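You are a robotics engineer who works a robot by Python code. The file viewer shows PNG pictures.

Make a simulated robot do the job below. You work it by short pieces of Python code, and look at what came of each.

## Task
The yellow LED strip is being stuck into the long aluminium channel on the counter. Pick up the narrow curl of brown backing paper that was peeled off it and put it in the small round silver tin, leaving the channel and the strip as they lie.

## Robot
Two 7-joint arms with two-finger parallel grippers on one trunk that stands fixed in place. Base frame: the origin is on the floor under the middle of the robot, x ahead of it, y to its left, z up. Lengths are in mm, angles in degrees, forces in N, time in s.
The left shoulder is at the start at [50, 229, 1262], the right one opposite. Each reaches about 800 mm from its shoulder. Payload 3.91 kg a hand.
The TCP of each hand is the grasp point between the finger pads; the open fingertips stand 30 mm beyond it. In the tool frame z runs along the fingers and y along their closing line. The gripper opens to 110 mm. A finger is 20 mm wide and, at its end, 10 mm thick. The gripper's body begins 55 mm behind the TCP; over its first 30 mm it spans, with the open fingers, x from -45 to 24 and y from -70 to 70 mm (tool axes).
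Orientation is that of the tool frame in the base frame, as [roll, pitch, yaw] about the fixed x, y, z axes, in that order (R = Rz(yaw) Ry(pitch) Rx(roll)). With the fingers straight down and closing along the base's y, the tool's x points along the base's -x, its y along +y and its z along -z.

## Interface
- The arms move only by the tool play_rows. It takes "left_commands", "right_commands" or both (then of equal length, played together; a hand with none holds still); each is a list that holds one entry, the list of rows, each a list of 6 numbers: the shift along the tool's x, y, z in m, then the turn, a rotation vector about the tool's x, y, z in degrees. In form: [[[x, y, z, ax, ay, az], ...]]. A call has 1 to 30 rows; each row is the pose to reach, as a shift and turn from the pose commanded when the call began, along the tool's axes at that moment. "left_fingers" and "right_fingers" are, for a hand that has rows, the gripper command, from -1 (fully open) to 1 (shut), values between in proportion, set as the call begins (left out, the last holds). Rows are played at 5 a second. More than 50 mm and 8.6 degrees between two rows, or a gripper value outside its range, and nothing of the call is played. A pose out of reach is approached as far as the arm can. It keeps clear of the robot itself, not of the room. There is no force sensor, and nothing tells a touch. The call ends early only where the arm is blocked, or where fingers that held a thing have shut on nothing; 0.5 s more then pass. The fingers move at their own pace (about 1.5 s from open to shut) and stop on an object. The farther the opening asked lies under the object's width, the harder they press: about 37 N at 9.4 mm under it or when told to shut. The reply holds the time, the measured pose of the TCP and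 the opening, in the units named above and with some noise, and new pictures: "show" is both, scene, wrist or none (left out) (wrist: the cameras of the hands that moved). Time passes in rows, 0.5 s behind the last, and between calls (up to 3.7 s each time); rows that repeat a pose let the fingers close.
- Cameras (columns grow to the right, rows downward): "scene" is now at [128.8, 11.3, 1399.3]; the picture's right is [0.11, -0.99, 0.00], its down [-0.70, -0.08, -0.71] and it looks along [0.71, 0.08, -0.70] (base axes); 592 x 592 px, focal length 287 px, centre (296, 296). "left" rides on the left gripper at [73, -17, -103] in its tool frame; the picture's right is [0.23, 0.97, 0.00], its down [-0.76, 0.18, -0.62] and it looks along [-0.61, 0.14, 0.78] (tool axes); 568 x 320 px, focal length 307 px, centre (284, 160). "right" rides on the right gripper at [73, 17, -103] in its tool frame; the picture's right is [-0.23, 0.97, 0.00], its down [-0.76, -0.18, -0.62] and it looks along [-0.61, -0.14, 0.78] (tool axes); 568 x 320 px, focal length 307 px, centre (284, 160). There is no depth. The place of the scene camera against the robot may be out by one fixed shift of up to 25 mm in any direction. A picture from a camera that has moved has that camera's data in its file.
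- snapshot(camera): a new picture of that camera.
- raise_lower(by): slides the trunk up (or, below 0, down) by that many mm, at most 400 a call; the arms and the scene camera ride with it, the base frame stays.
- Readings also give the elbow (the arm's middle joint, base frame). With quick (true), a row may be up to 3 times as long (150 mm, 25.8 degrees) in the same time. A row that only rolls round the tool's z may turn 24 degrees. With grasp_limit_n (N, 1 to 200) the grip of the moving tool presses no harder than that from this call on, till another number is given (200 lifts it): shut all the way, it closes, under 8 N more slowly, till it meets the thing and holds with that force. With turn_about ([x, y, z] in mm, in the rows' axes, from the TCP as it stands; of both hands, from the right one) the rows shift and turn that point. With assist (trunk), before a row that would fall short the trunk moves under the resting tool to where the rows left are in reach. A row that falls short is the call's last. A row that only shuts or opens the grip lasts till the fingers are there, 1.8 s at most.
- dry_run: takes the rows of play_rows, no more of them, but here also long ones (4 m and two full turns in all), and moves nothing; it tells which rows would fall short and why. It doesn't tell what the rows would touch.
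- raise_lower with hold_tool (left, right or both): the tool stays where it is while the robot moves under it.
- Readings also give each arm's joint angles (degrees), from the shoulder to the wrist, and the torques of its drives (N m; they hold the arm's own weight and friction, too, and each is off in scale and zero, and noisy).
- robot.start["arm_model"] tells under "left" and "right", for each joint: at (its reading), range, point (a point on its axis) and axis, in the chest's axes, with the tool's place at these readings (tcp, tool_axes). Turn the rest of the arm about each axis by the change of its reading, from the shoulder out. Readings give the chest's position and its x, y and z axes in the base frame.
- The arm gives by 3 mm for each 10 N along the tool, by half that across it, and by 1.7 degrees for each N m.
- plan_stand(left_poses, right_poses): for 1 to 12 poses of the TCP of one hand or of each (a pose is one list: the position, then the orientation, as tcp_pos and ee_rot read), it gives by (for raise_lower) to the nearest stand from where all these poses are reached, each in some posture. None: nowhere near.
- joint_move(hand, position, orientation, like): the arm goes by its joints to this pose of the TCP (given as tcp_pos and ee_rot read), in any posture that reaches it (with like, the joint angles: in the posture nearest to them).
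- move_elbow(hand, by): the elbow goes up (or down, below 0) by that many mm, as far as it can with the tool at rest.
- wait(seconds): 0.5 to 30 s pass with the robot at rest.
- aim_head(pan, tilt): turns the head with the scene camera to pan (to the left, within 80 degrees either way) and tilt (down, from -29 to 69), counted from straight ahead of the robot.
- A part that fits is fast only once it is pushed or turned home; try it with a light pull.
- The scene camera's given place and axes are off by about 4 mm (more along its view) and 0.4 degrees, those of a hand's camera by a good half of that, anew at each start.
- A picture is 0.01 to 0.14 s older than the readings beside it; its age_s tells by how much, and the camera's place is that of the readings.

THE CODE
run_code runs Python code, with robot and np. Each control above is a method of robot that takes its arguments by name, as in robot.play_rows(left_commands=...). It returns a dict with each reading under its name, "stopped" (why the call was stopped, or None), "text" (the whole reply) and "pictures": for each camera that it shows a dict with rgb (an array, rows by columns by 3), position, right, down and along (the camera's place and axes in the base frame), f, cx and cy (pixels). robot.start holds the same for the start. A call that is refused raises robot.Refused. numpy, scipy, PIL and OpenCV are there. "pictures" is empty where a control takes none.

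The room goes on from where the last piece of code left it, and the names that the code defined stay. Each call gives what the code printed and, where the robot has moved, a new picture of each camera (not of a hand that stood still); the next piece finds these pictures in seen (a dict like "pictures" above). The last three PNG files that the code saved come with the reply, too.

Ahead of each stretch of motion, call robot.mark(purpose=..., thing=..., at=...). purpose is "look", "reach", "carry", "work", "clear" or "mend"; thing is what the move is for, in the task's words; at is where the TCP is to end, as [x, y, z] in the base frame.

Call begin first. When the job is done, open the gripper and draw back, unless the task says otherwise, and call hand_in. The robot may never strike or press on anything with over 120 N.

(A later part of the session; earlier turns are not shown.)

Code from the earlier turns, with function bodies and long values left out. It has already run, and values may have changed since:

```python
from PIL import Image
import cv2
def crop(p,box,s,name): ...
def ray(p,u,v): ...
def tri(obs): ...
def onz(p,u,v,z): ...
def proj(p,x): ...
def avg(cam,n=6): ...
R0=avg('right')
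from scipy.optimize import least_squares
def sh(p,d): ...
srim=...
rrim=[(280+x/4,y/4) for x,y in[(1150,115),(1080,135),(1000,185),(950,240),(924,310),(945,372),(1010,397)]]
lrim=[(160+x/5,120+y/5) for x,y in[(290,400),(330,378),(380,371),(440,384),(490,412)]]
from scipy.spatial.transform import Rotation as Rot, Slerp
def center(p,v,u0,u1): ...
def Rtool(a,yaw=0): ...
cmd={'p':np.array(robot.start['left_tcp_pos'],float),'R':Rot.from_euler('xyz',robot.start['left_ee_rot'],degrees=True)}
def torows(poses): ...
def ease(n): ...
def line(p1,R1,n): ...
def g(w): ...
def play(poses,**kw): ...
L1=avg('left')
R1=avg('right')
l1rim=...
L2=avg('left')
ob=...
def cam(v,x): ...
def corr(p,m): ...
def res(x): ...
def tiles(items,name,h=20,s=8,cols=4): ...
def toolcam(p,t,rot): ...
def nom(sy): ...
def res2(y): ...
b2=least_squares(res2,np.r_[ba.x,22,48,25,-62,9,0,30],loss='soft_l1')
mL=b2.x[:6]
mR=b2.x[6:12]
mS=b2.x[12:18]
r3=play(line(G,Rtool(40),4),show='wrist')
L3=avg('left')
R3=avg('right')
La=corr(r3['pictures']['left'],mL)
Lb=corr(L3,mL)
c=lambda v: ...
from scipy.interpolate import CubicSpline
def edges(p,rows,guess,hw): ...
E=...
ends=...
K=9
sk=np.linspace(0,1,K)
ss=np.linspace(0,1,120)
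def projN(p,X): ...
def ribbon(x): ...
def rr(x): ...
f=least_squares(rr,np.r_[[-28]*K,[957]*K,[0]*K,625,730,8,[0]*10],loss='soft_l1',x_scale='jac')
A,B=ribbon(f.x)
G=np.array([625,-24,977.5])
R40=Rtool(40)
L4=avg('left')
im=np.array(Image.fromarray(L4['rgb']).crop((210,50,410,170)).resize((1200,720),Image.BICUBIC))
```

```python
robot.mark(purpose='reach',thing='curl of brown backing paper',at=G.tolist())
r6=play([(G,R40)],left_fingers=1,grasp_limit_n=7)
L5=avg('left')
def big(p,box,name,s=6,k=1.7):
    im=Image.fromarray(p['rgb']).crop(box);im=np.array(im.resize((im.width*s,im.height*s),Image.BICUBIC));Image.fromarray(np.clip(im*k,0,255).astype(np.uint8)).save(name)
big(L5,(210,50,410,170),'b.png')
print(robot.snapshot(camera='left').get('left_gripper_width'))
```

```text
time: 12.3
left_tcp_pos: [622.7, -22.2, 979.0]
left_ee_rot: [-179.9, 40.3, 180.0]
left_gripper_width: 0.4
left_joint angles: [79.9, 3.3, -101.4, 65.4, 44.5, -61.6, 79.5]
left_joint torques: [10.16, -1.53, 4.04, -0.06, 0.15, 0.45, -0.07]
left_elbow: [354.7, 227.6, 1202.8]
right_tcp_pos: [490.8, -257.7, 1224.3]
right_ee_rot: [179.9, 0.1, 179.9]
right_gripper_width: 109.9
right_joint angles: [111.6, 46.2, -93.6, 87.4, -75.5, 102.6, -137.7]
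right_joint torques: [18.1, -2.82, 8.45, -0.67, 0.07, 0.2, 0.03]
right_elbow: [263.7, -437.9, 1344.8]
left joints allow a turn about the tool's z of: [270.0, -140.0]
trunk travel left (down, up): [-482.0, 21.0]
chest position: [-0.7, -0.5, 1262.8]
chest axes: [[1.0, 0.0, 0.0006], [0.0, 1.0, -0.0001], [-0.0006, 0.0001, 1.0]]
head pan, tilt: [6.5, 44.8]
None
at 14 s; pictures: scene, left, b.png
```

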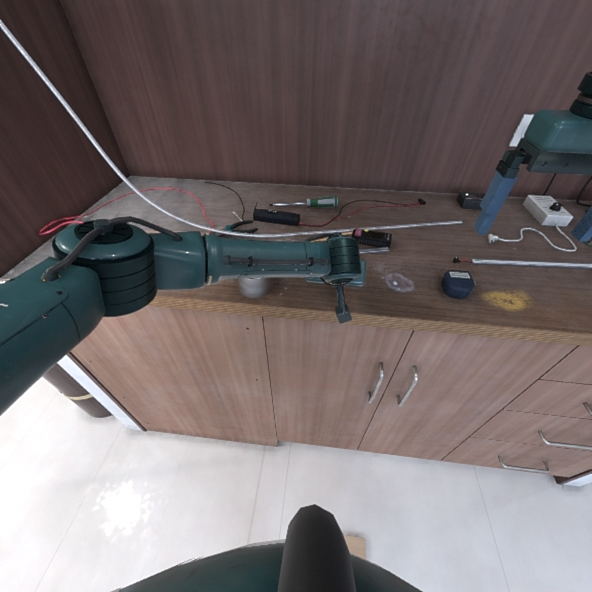

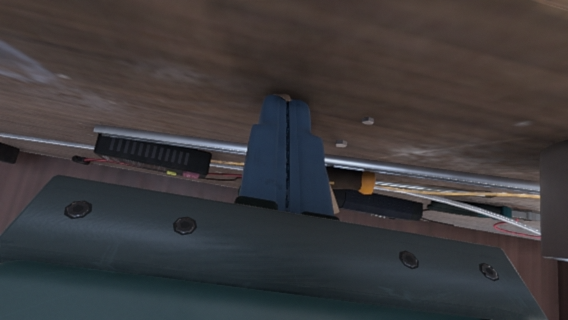

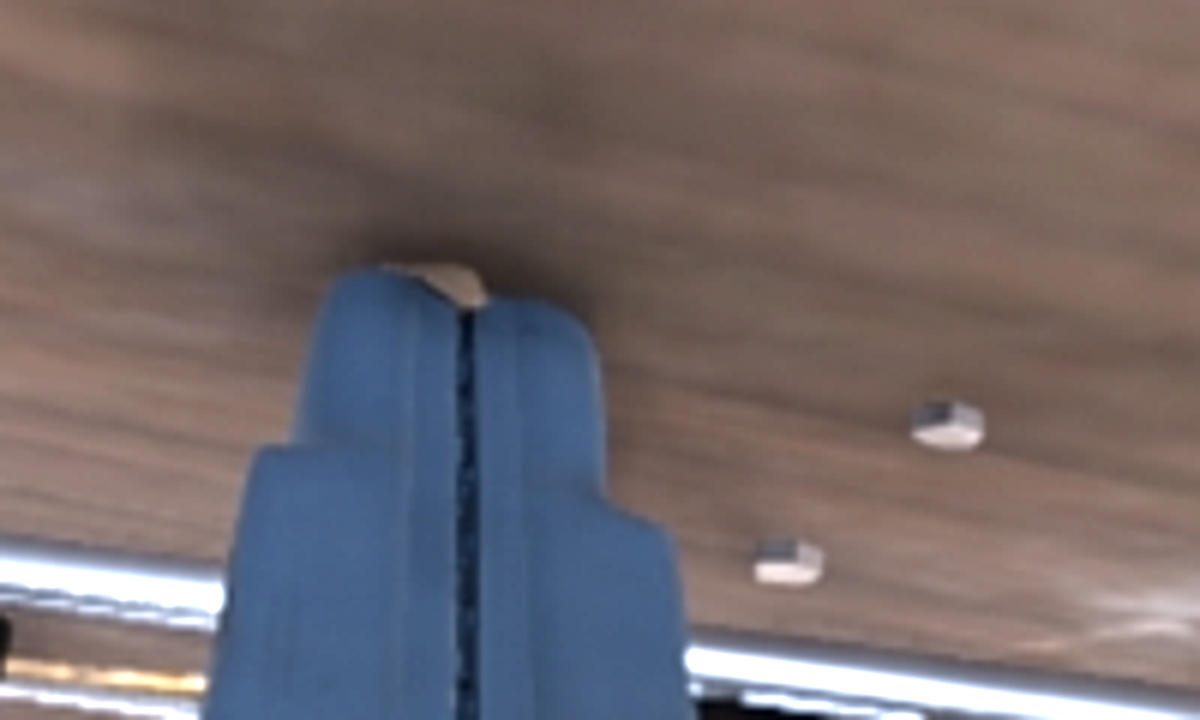

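```python
R5=avg('right');S5=avg('scene');L6=avg('left')
big(R5,(440,40,568,140),'a.png',8,1.4)
big(L6,(230,80,390,230),'b.png',6)
big(S5,(280,215,400,305),'c.png',8,1.4)
```

```text
at 15 s; pictures: a.png, b.png, c.png
```

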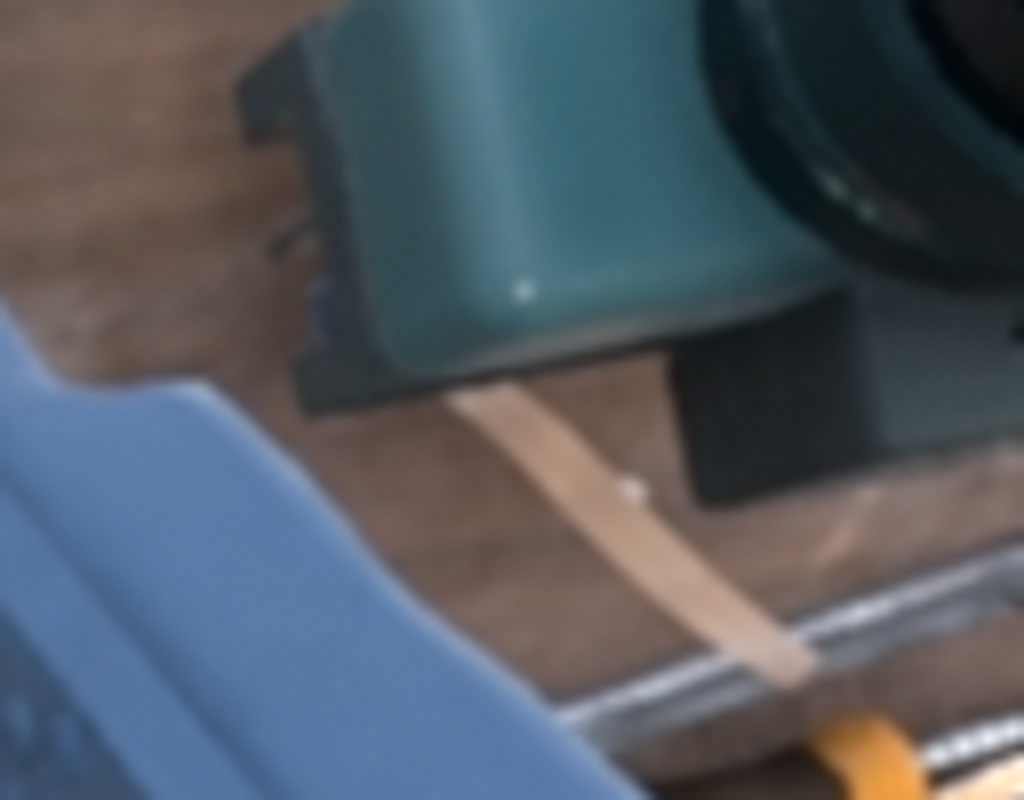

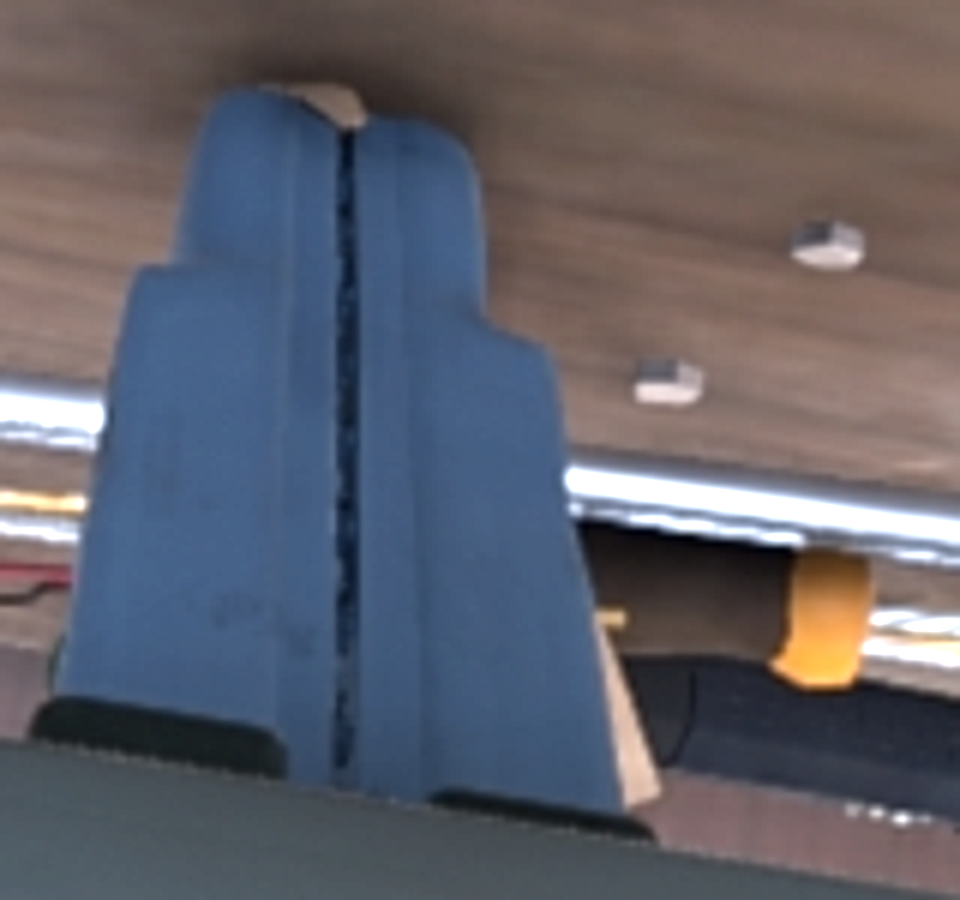

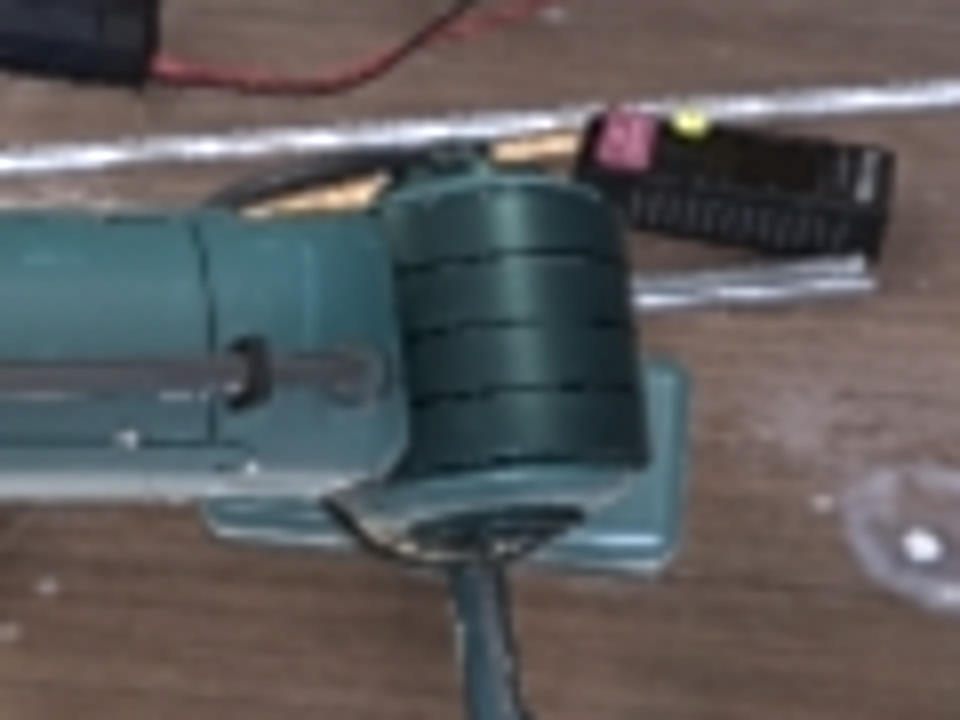

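```python
e=tri([(corr(L6,mL),340.3,212.5),(corr(R5,mR),542.3,122.5)]);print(e, R40.inv().apply(e[0]-[624,-23,979]))
U=[620,-18,1003]
robot.mark(purpose='carry',thing='curl of brown backing paper',at=U)
r7=play(line(U,R40,5))
L7=avg('left');R7=avg('right')
big(R7,(440,40,568,160),'a.png',7,1.4)
big(L7,(200,40,420,230),'b.png',5)
```

```text
(array([695.1,  31.1, 997. ]), [0.6, 0.6]) [-66.03593688  54.1         31.91339907]
time: 16.4
left_tcp_pos: [619.8, -18.0, 1002.9]
left_ee_rot: [-179.9, 40.0, -179.9]
left_gripper_width: 0.4
left_joint angles: [82.8, 5.4, -101.2, 69.6, 46.7, -63.7, 79.6]
left_joint torques: [13.18, -0.71, 5.42, -0.48, -0.53, 0.12, -0.14]
left_elbow: [359.1, 240.0, 1216.9]
right_tcp_pos: [492.1, -257.7, 1224.6]
right_ee_rot: [179.9, 0.1, 179.9]
right_gripper_width: 109.9
right_joint angles: [111.6, 46.3, -93.6, 87.4, -75.5, 102.6, -137.7]
right_joint torques: [18.06, -2.11, 8.03, -0.52, 0.1, 0.17, 0.03]
right_elbow: [262.0, -438.5, 1346.2]
left joints allow a turn about the tool's z of: [270.0, -140.0]
trunk travel left (down, up): [-482.0, 21.0]
chest position: [0.7, -0.7, 1262.2]
chest axes: [[1.0, 0.0, 0.0], [0.0, 1.0, 0.0], [0.0, 0.0, 1.0]]
head pan, tilt: [6.5, 44.8]
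at 17 s; pictures: scene, left, a.png, b.png
```

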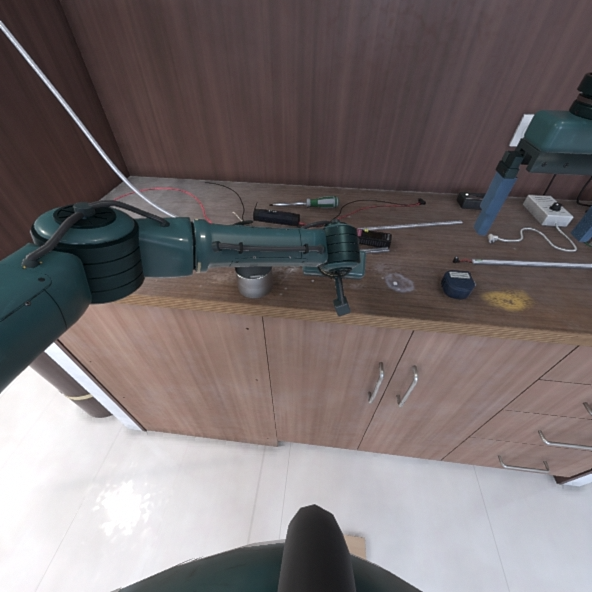

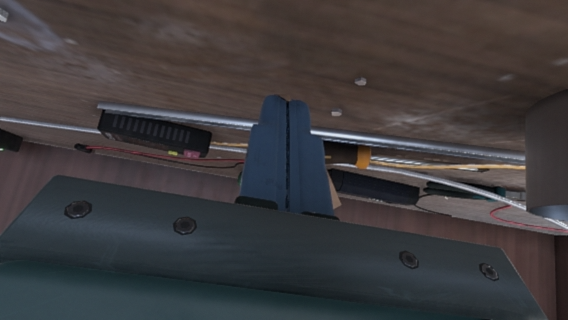

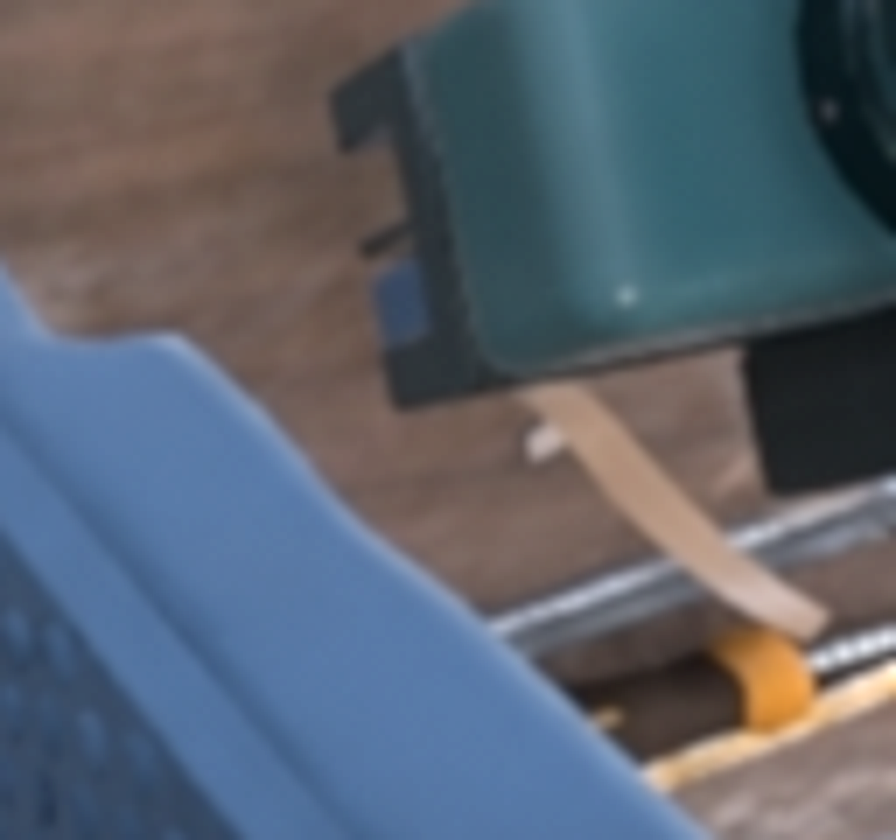

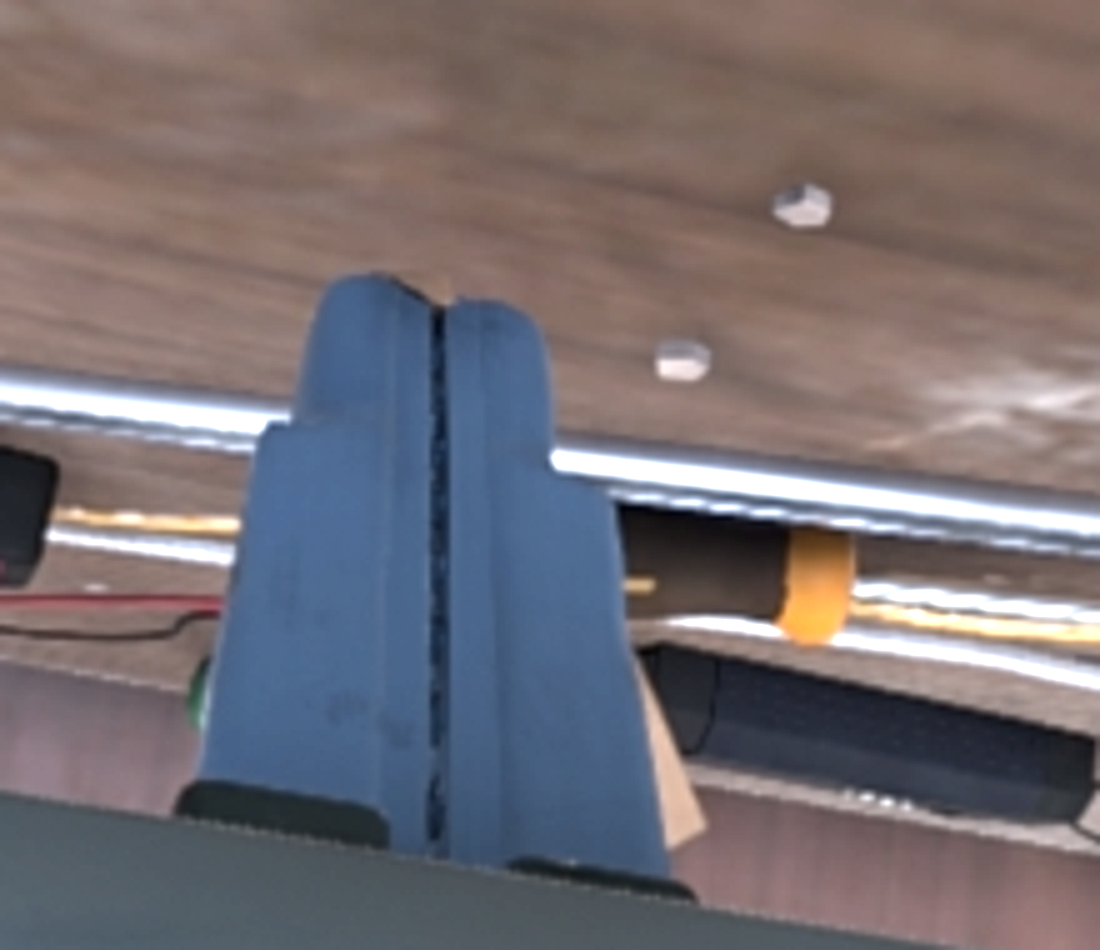

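```python
Lc,Rc=corr(L7,mL),corr(R7,mR)
e=tri([(Lc,341.3,205.7),(Rc,558.7,127.8)]);Ft=R40.inv().apply(e[0]-np.array(U));print(e,Ft)
def res(cc):
    o=[]
    for p,pp in((c('L1'),l1rim),(c('R0'),rrim),(c('L0'),lrim),(c('S0'),srim)):
        th=np.linspace(0,2*np.pi,1500);X=np.c_[cc[0]+cc[3]*np.cos(th),cc[1]+cc[3]*np.sin(th),np.full_like(th,cc[2])]
        Uu=projN(p,X).astype(np.float32)
        for u in pp:o.append(cv2.pointPolygonTest(Uu,(float(u[0]),float(u[1])),True))
    return o
r=least_squares(res,[605,148,1008,39],diff_step=1e-4);print(r.x,np.round(r.fun,1));tin=r.x
Ft=Ft+np.array([2,-1.5,3]);Gt=np.array([8,0,29.]);dt=(Ft-Gt)/np.linalg.norm(Ft-Gt);d0=R40.apply(dt);print(dt,d0)
def target(az,el,spin=0):
    az,el=np.radians([az,el]);d=np.array([np.cos(az)*np.cos(el),np.sin(az)*np.cos(el),-np.sin(el)])
    ax=np.cross(d0,d);Rm=Rot.from_rotvec(d*np.radians(spin))*Rot.from_rotvec(ax/np.linalg.norm(ax)*np.arccos(d0@d))*R40
    F=np.array([tin[0]+27*np.cos(az),tin[1]+27*np.sin(az),966]);return F-Rm.apply(Ft),Rm
body=np.array([[x,y,z] for x in(-45,24) for y in(-70,70) for z in(-55,-85)])
for az in(45,65,90):
  for spin in(-20,0,20):
    p,Rm=target(az,50,spin);w=p+Rm.apply([0,0,-190]);b=p+Rm.apply(body)
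    print(az,spin,'rot',np.degrees((Rm*R40.inv()).magnitude()).round(),'p',p.round(),'z',Rm.apply([0,0,1]).round(2),'y',Rm.apply([0,1,0]).round(2),'reach',np.linalg.norm(w-[50,229,1262]).round(),'low',b[b[:,2].argmin()].round(),'cam',(p+Rm.apply([73,-17,-103])).round(),robot.dry_run(left_commands=[torows([(p+[0,0,60],Rm),(p,Rm)])])['text'])
```

```text
(array([ 695.2,   38. , 1014.3]), [0.5, 0.5]) [-64.87004211  56.          39.68132604]
[ 609.93752497  149.79118862 1006.72157369   39.14134018] [-0.6 -0.7 -0.   0.4  0.3  0.5 -0.3  0.1  0.1 -0.3 -0.1  0.4  0.4  0.4
 -0.  -0.4  0.1  0.7 -0.1  0.3 -0.2 -0.4 -0.1 -0.5 -0.1 -0.8 -0.2  0.1
 -0.2  0.4  0.   0.   0.2  0.4]
[-0.78358527  0.60258744  0.15126964] [0.69749539 0.60258744 0.38779964]
45 -20 rot 75.0 p [ 590.  154. 1050.] z [ 0.17 -0.8  -0.57] y [-0.44  0.46 -0.77] reach 524.0 low [ 590.  248. 1015.] cam [ 516.  201. 1142.] every row is in reach
45 0 rot 73.0 p [ 599.  150. 1053.] z [-0.14 -0.7  -0.7 ] y [-0.39  0.68 -0.61] reach 583.0 low [ 620.  245. 1031.] cam [ 554.  197. 1162.] every row is in reach
45 20 rot 75.0 p [ 607.  143. 1053.] z [-0.42 -0.51 -0.75] y [-0.27  0.86 -0.44] reach 640.0 low [ 650.  232. 1041.] cam [ 591.  180. 1174.] left hand would fall short: row 1, 2 (row 1: the arm is stretched; short by 29.0 mm and 11.0 degrees; no clear posture reaches the last pose from here; it does with the tool turned by [8.0, -26.0, 13.0] degrees about the base axes; with assist the robot looks for a place from which the rows are in reach)
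65 -20 rot 78.0 p [ 593.  147. 1051.] z [ 0.34 -0.71 -0.62] y [-0.59  0.35 -0.73] reach 490.0 low [ 566.  238. 1020.] cam [ 514.  170. 1148.] every row is in reach
65 0 rot 76.0 p [ 603.  145. 1053.] z [ 0.01 -0.69 -0.72] y [-0.6   0.57 -0.56] reach 557.0 low [ 596.  243. 1035.] cam [ 553.  175. 1166.] every row is in reach
65 20 rot 78.0 p [ 612.  141. 1053.] z [-0.31 -0.58 -0.75] y [-0.51  0.77 -0.38] reach 625.0 low [ 629.  238. 1043.] cam [ 594.  168. 1176.] left hand would fall short: row 1, 2 (row 1: the arm is stretched; short by 14.0 mm and 5.0 degrees; no clear posture reaches the last pose from here; it does with the tool turned by [15.0, -23.0, 12.0] degrees about the base axes; with assist the robot looks for a place from which the rows are in reach)
90 -20 rot 87.0 p [ 599.  141. 1052.] z [ 0.49 -0.56 -0.67] y [-0.73  0.15 -0.66] reach 464.0 low [ 542.  219. 1027.] cam [ 527.  137. 1157.] every row is in reach
90 0 rot 85.0 p [ 610.  143. 1053.] z [ 0.17 -0.65 -0.74] y [-0.8   0.35 -0.49] reach 533.0 low [ 571.  234. 1039.] cam [ 563.  154. 1171.] every row is in reach
90 20 rot 87.0 p [ 620.  142. 1052.] z [-0.17 -0.65 -0.74] y [-0.76  0.56 -0.31] reach 608.0 low [ 604.  240. 1044.] cam [ 605.  161. 1177.] every row is in reach
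at 17 s; pictures: scene
```

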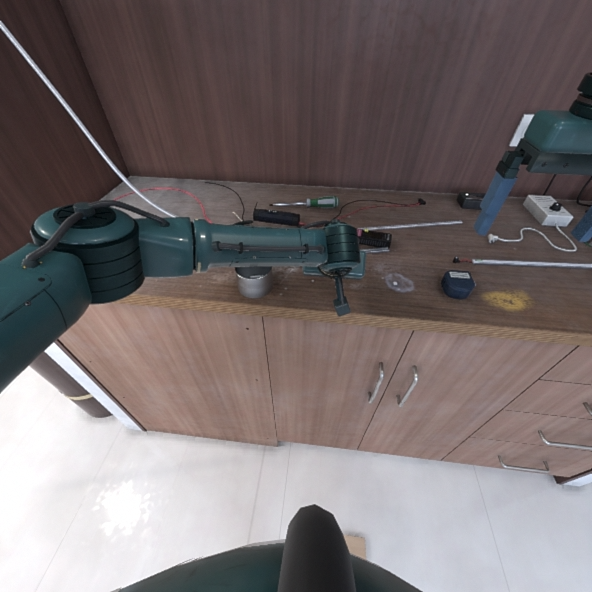

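```python
Pe,Re=target(65,50,0);de=Re.apply(dt)
Pa=Pe-40*de+[0,0,22]
sl=Slerp([0,1],Rot.concatenate([R40,Re]));F0=cmd['p']+R40.apply(Ft);F1=Pa+Re.apply(Ft)
poses=[]
for s in ease(18):
    Rm=sl(min(s,1));F=F0+(F1-F0)*s+[0,0,22*np.sin(np.pi*s)];poses.append((F-Rm.apply(Ft),Rm))
low=[(p+Rm.apply(body))[:,2].min() for p,Rm in poses]
for (p,Rm),l in list(zip(poses,low))[1::2]:print(p.round(),(p+Rm.apply(Ft)).round(),(p+Rm.apply(Gt)).round(),round(l))
d=robot.dry_run(left_commands=[torows(poses)])['text'];print(d)
if 'every row is in reach' in d and min(low)>1022:
    robot.mark(purpose='carry',thing='curl of brown backing paper',at=Pa.round().tolist())
    r8=play(poses)
    L8=avg('left');S8=avg('scene');R8=avg('right')
    big(S8,(190,190,340,310),'a.png',7,1.4)
    big(L8,(0,0,568,320),'b.png',2,1.4)
```

```text
[ 618.  -15. 1010.] [ 693.   40. 1013.] [629. -16. 982.] 1036
[ 612.   -7. 1027.] [ 685.   51. 1020.] [621. -10. 999.] 1052
[ 605.    7. 1052.] [ 674.   66. 1029.] [6.110e+02 1.000e+00 1.023e+03] 1073
[ 599.   27. 1076.] [ 660.   84. 1035.] [ 601.   17. 1048.] 1094
[ 595.   50. 1094.] [ 646.  103. 1037.] [ 594.   36. 1067.] 1110
[ 593.   75. 1104.] [ 633.  121. 1033.] [ 590.   57. 1080.] 1110
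[ 592.   99. 1106.] [ 621.  137. 1026.] [ 587.   77. 1086.] 1100
[ 592.  115. 1106.] [ 613.  147. 1021.] [ 586.   92. 1088.] 1091
[ 592.  122. 1106.] [ 610.  151. 1019.] [ 586.   98. 1088.] 1088
every row is in reach
time: 21.3
left_tcp_pos: [591.9, 122.2, 1105.9]
left_ee_rot: [-142.0, -23.9, -151.4]
left_gripper_width: 0.4
left_joint angles: [75.5, 31.4, -65.5, 63.2, 109.7, -77.4, 63.2]
left_joint torques: [13.53, 1.42, 5.89, 1.4, 0.68, 0.43, -0.01]
left_elbow: [318.2, 374.3, 1204.1]
right_tcp_pos: [492.1, -257.7, 1224.6]
right_ee_rot: [179.9, 0.1, 179.9]
right_gripper_width: 109.9
right_joint angles: [111.5, 46.3, -93.6, 87.5, -75.5, 102.5, -137.7]
right_joint torques: [18.2, -2.72, 8.61, -0.32, 0.02, 0.19, 0.01]
right_elbow: [262.0, -438.5, 1346.2]
left joints allow a turn about the tool's z of: [230.0, -110.0]
trunk travel left (down, up): [-482.0, 21.0]
chest position: [0.3, -0.2, 1262.6]
chest axes: [[1.0, 0.0, 0.0], [0.0, 1.0, 0.0], [0.0, 0.0, 1.0]]
head pan, tilt: [6.5, 44.8]
at 24 s; pictures: scene, left, a.png, b.png
```

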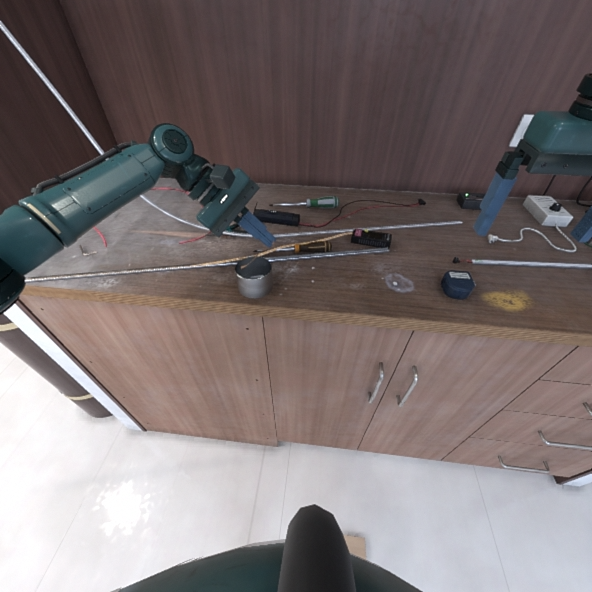

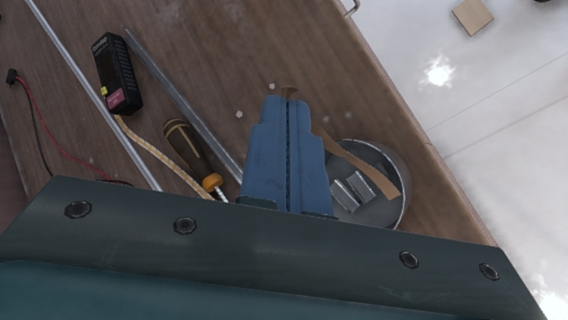

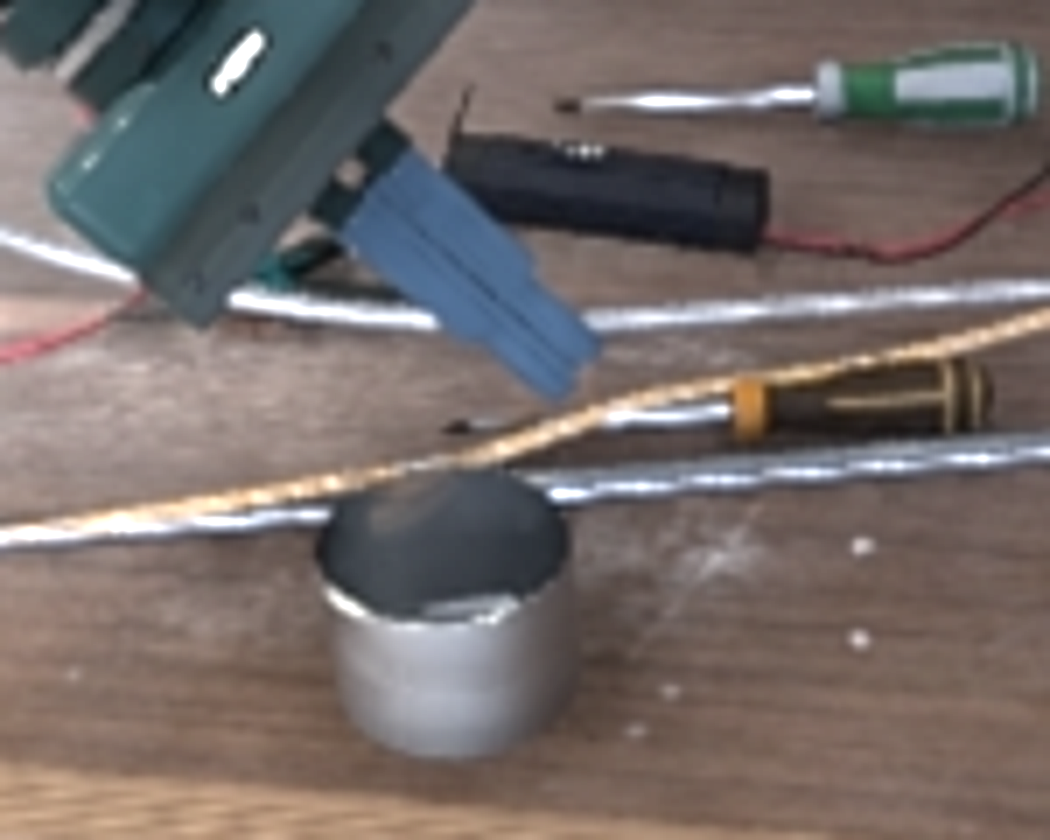

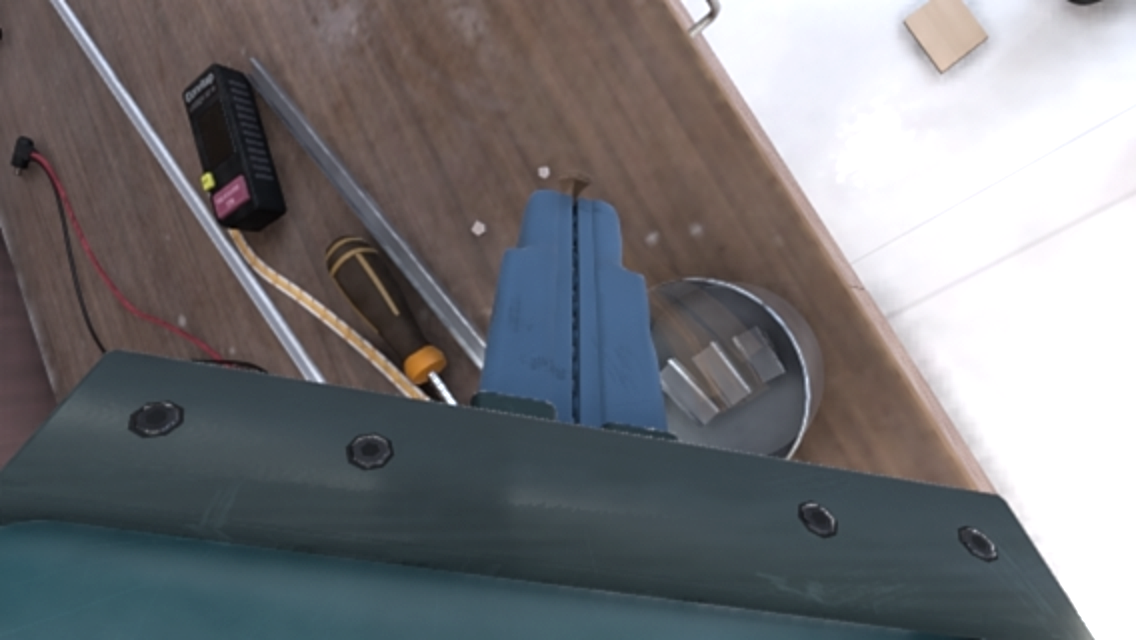

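```python
Ls,Ss=seen['left'],seen['scene']
big(Ss,(215,215,305,305),'a.png',10,1.5)
big(Ls,(240,70,440,240),'b.png',5,1.4)
print(proj(corr(Ss,mS),Pa+Re.apply(Ft)),proj(corr(Ls,mL),Pa+Re.apply(Ft)))
L9=robot.snapshot(camera='left')['pictures']['left']
big(L9,(240,70,440,240),'c.png',5,1.4)
```

```text
[252.6769539  262.98299443] [339.69036457 196.86217003]
at 28 s; pictures: a.png, b.png, c.png
```

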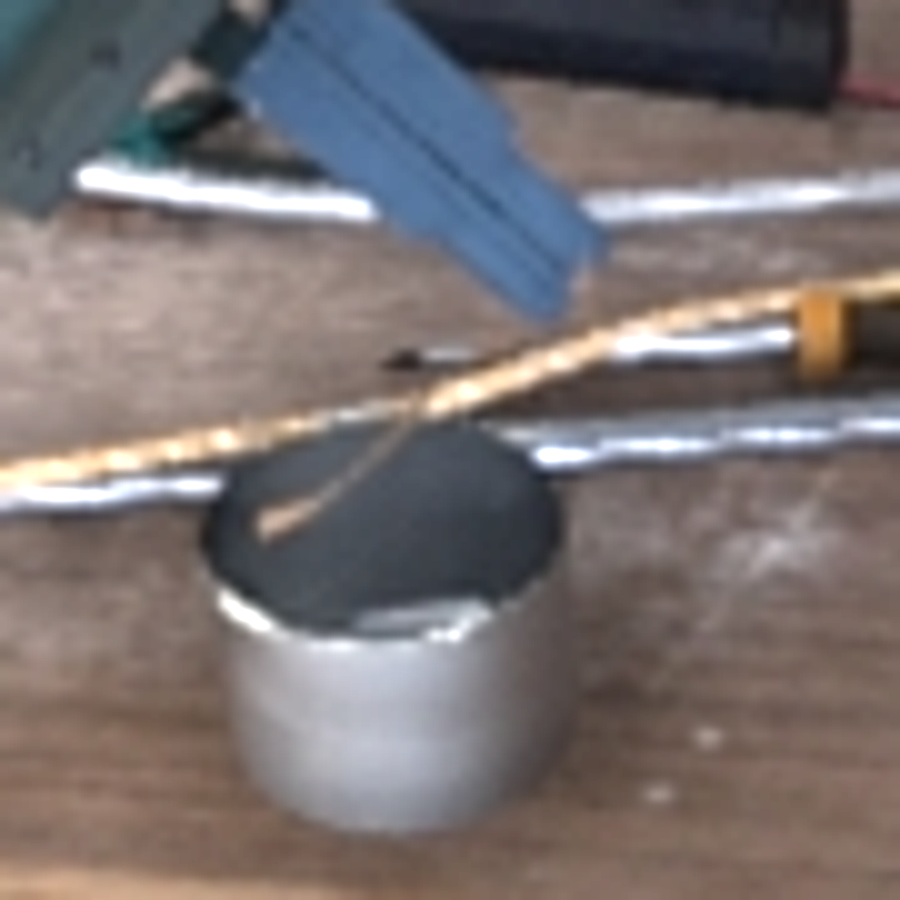

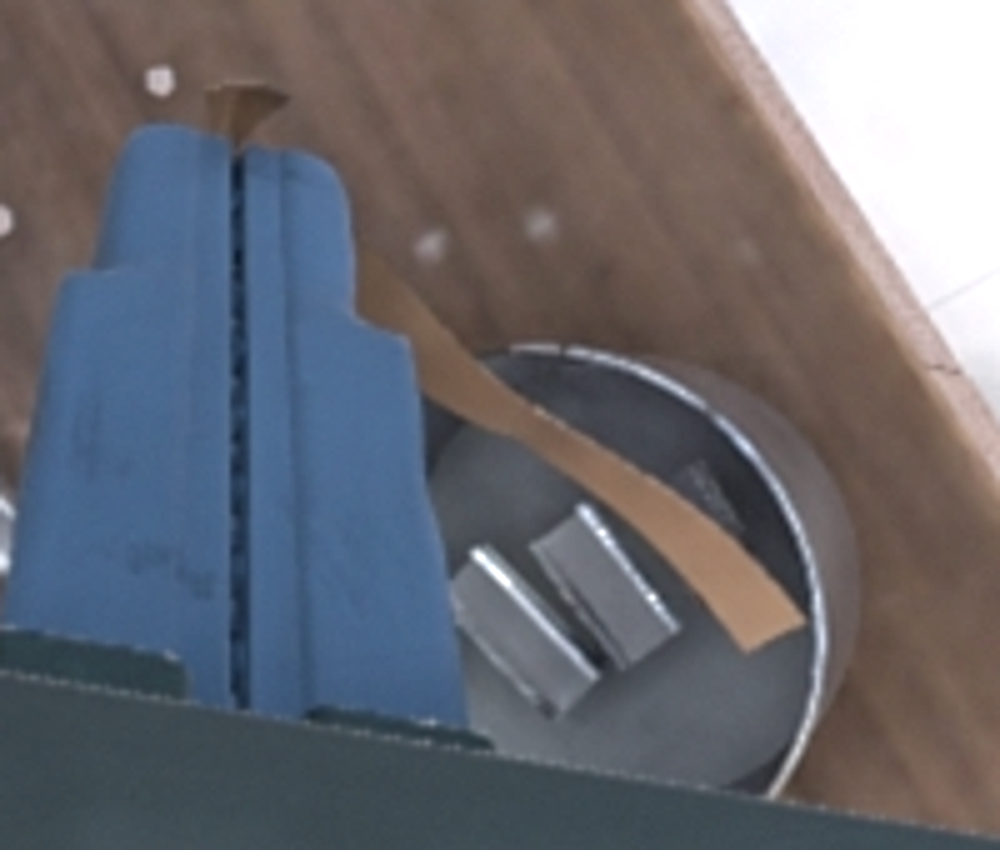

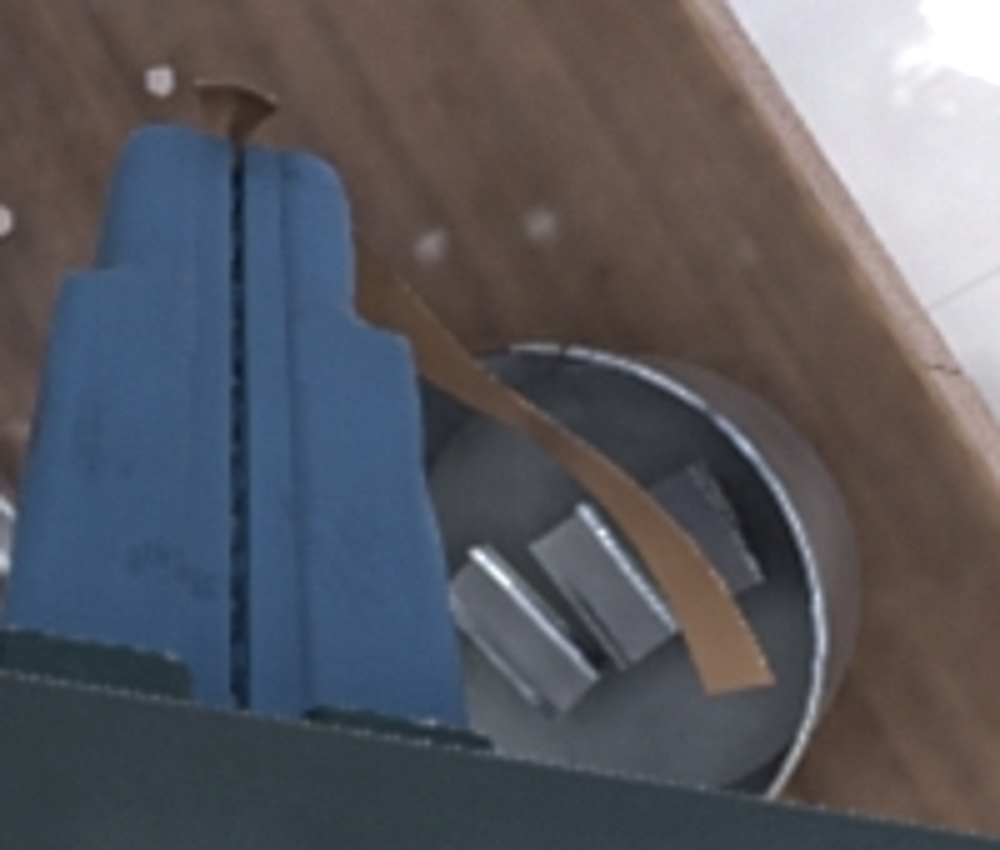

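```python
Fe,err=tri([(corr(Ls,mL),395.2,197.5),(corr(Ss,mS),241,267.8)]);Gw=Pa+Re.apply(Gt);print(Fe,err,Fe-Gw,np.linalg.norm(Fe-Gw))
h=(Fe-Gw)[:2];h/=np.linalg.norm(h)
Fend=np.r_[tin[:2]+24*h,965];Fmid=np.r_[tin[:2]-4*h,1012]
assert max(err)<4 and np.linalg.norm(Fe-[590,166,1025])<15
poses=[(Pa+((1-s)**2*Fe+2*s*(1-s)*Fmid+s*s*Fend)-Fe,Re) for s in ease(8)]
robot.mark(purpose='carry',thing='curl of brown backing paper',at=poses[-1][0].round().tolist())
r9=play(poses,show='both')
big(r9['pictures']['scene'],(215,215,305,305),'a.png',10,1.5)
big(r9['pictures']['left'],(200,40,460,240),'b.png',4,1.4)
```

```text
[ 575.8  166.2 1031.9] [0.3, 0.3] [-10.11280066  67.92999892 -56.0253695 ] 88.63179744292728
Traceback (most recent call last):
  File "code24", line 5, in <module>
    assert max(err)<4 and np.linalg.norm(Fe-[590,166,1025])<15
           ^^^^^^^^^^^^^^^^^^^^^^^^^^^^^^^^^^^^^^^^^^^^^^^^^^^
AssertionError
at 28 s; pictures: none, as the robot has not moved
```

```python
Fe=np.array([580,167,1032.]);Ft2=Re.inv().apply(Fe-Pa)
Fend=np.r_[tin[:2]+[-4,24],967];Fmid=np.r_[tin[:2]+[-2,-4],1014]
poses=[]
for s in ease(9):
    Rm=Rot.from_euler('x',-9*s,degrees=True)*Re
    poses.append(((1-s)**2*Fe+2*s*(1-s)*Fmid+s*s*Fend-Rm.apply(Ft2),Rm))
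p,Rm=poses[-1];tips=p+Rm.apply([[x,y,30] for x in(-10,10) for y in(-10,10)]);b=p+Rm.apply(body)
print(tips.round(),b[b[:,2].argmin()].round())
d=robot.dry_run(left_commands=[torows(poses)])['text'];print(d)
if 'every row is in reach' in d and tips[:,2].min()>1013:
    robot.mark(purpose='carry',thing='curl of brown backing paper',at=p.round().tolist())
    r9=play(poses,show='both')
    big(r9['pictures']['scene'],(195,215,305,305),'a.png',9,1.5)
    big(r9['pictures']['left'],(200,40,460,240),'b.png',4,1.4)
```

```text
[[ 632.  116. 1030.]
 [ 620.  125. 1017.]
 [ 616.  108. 1040.]
 [ 604.  118. 1027.]] [ 612.  235. 1014.]
every row is in reach
time: 34.6
left_tcp_pos: [617.8, 141.4, 1045.0]
left_ee_rot: [-133.1, -27.9, -155.3]
left_gripper_width: 0.4
left_joint angles: [69.8, 26.8, -63.4, 45.9, 117.1, -76.9, 45.3]
left_joint torques: [13.47, 1.9, 5.01, 2.31, 0.81, 0.09, -0.06]
left_elbow: [320.3, 352.7, 1171.7]
right_tcp_pos: [492.1, -257.8, 1224.6]
right_ee_rot: [179.9, 0.1, 179.9]
right_gripper_width: 109.9
right_joint angles: [111.5, 46.3, -93.6, 87.4, -75.5, 102.6, -137.7]
right_joint torques: [18.13, -3.11, 8.3, -0.43, 0.07, 0.19, 0.02]
right_elbow: [262.0, -438.5, 1346.2]
left joints allow a turn about the tool's z of: [220.0, -130.0]
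trunk travel left (down, up): [-482.0, 21.0]
chest position: [-0.0, -0.7, 1262.2]
chest axes: [[1.0, 0.0, 0.0], [0.0, 1.0, 0.0001], [0.0, -0.0001, 1.0]]
head pan, tilt: [6.5, 44.8]
at 35 s; pictures: scene, left, a.png, b.png
```

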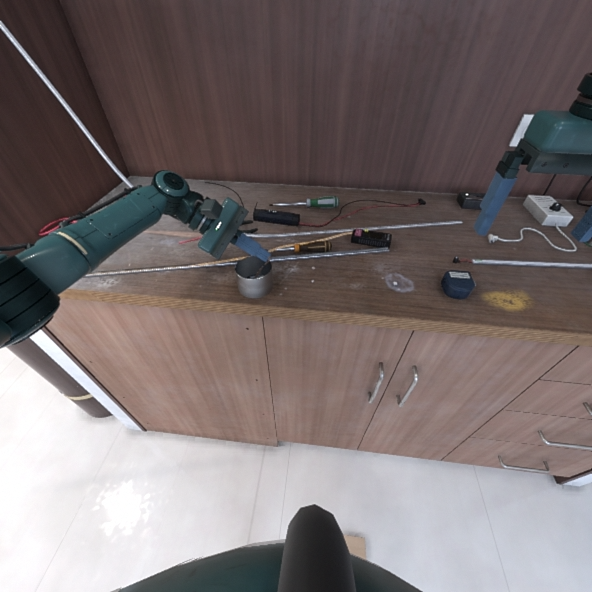

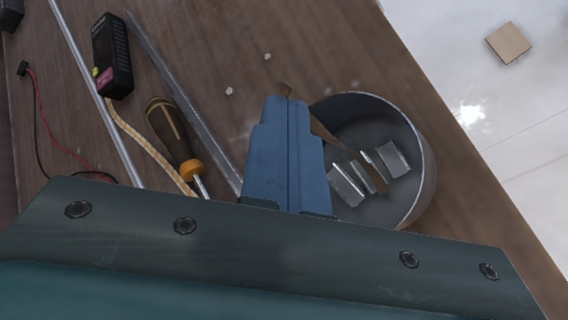

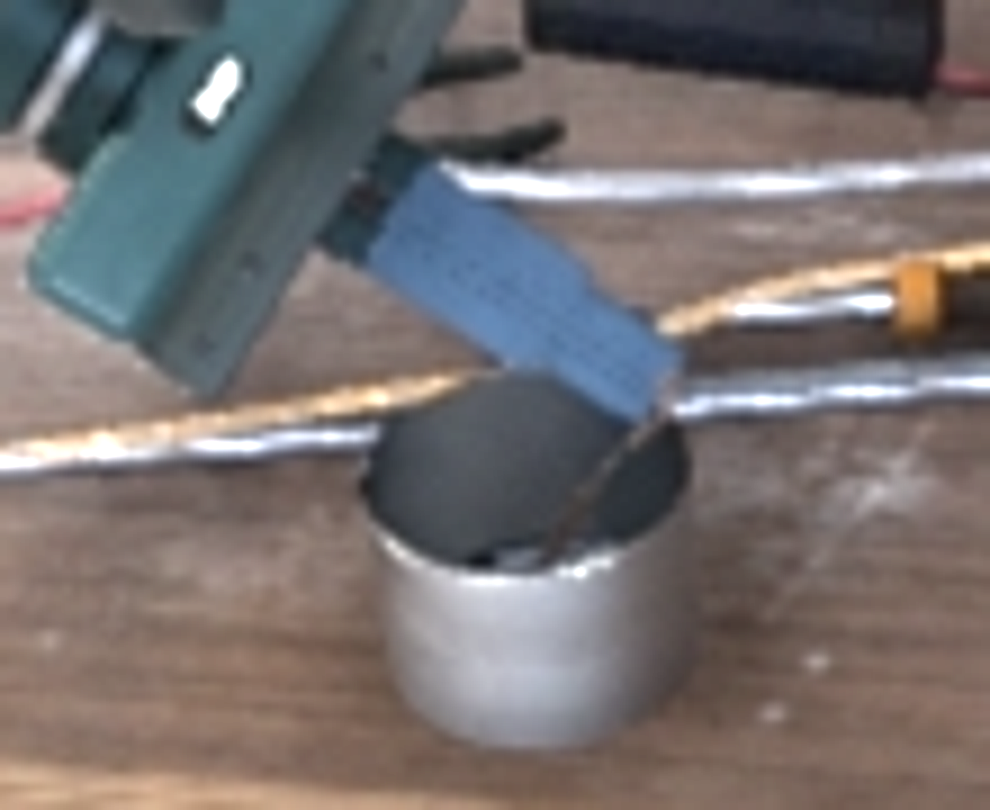

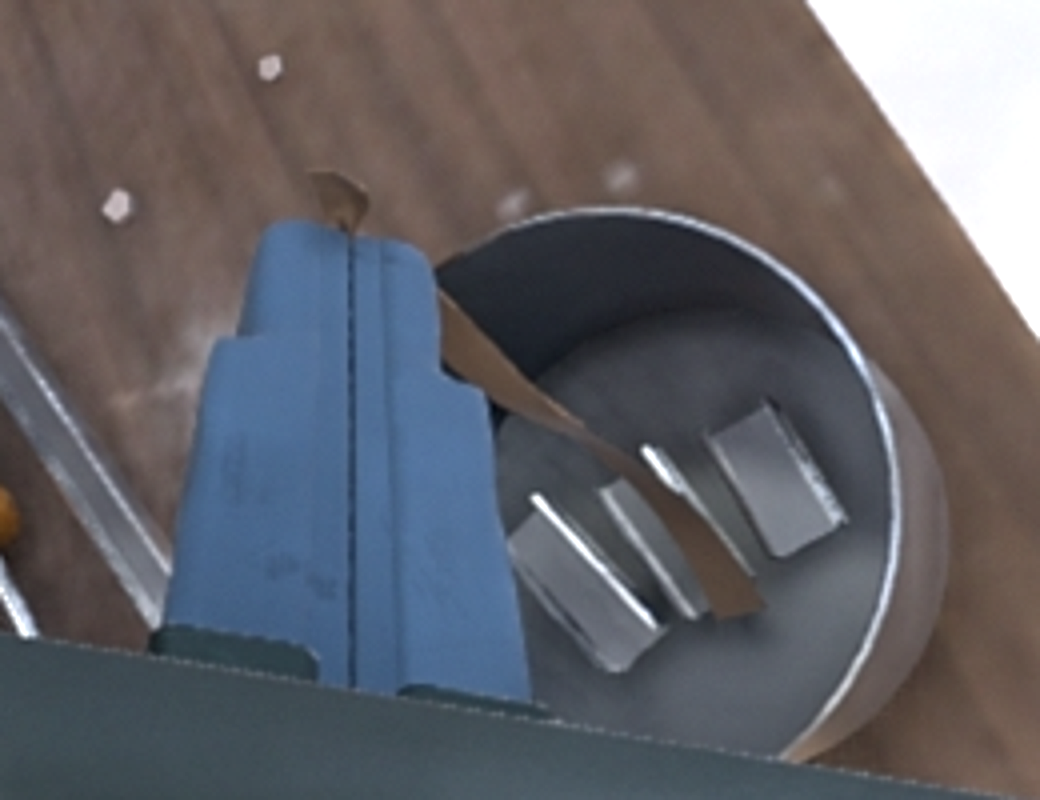

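```python
Rf=cmd['R'];Pf=cmd['p']+[-4,13,-4]
robot.mark(purpose='carry',thing='curl of brown backing paper',at=Pf.round().tolist())
r10=play(line(Pf,Rf,3),show='wrist')
big(r10['pictures']['left'],(200,40,460,240),'c.png',4,1.4)
robot.mark(purpose='clear',thing='curl of brown backing paper',at=Pf.round().tolist())
r11=play([(Pf,Rf)],left_fingers=g(18),show='both')
big(r11['pictures']['scene'],(195,215,305,305),'a.png',9,1.5)
big(r11['pictures']['left'],(200,40,460,240),'b.png',4,1.4)
```

```text
time: 35.5
left_tcp_pos: [613.2, 153.8, 1042.2]
left_ee_rot: [-133.1, -27.8, -155.3]
left_gripper_width: 0.4
left_joint angles: [69.0, 28.5, -62.9, 47.0, 117.2, -77.3, 44.7]
left_joint torques: [13.39, 1.99, 4.87, 1.47, 0.9, 0.1, -0.12]
left_elbow: [316.2, 360.9, 1170.6]
right_tcp_pos: [492.1, -257.6, 1224.6]
right_ee_rot: [179.9, 0.1, 179.9]
right_gripper_width: 109.9
right_joint angles: [111.5, 46.3, -93.6, 87.4, -75.5, 102.6, -137.7]
right_joint torques: [18.28, -2.25, 8.36, -0.54, 0.01, 0.22, 0.04]
right_elbow: [262.0, -438.5, 1346.2]
left joints allow a turn about the tool's z of: [210.0, -130.0]
trunk travel left (down, up): [-482.0, 21.0]
chest position: [-0.0, -0.5, 1262.2]
chest axes: [[1.0, 0.0, 0.0], [0.0, 1.0, -0.0001], [0.0, 0.0001, 1.0]]
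head pan, tilt: [6.5, 44.8]
time: 36.1
left_tcp_pos: [613.1, 154.0, 1041.9]
left_ee_rot: [-132.7, -28.1, -155.6]
left_gripper_width: 18.0
left_joint angles: [68.8, 28.5, -62.6, 46.8, 117.5, -77.4, 44.3]
left_joint torques: [13.27, 1.94, 5.01, 1.65, 0.8, 0.21, -0.09]
left_elbow: [316.0, 361.3, 1171.6]
right_tcp_pos: [492.1, -257.7, 1224.6]
right_ee_rot: [179.9, 0.1, 179.9]
right_gripper_width: 109.9
right_joint angles: [111.5, 46.3, -93.6, 87.4, -75.5, 102.6, -137.7]
right_joint torques: [18.11, -2.89, 8.16, -0.57, 0.02, 0.19, 0.0]
right_elbow: [262.0, -438.5, 1346.2]
left joints allow a turn about the tool's z of: [210.0, -130.0]
trunk travel left (down, up): [-482.0, 21.0]
chest position: [-0.0, -0.6, 1262.2]
chest axes: [[1.0, 0.0, 0.0], [0.0, 1.0, 0.0], [0.0, 0.0, 1.0]]
head pan, tilt: [6.5, 44.8]
at 36 s; pictures: scene, left, c.png, a.png, b.png
```

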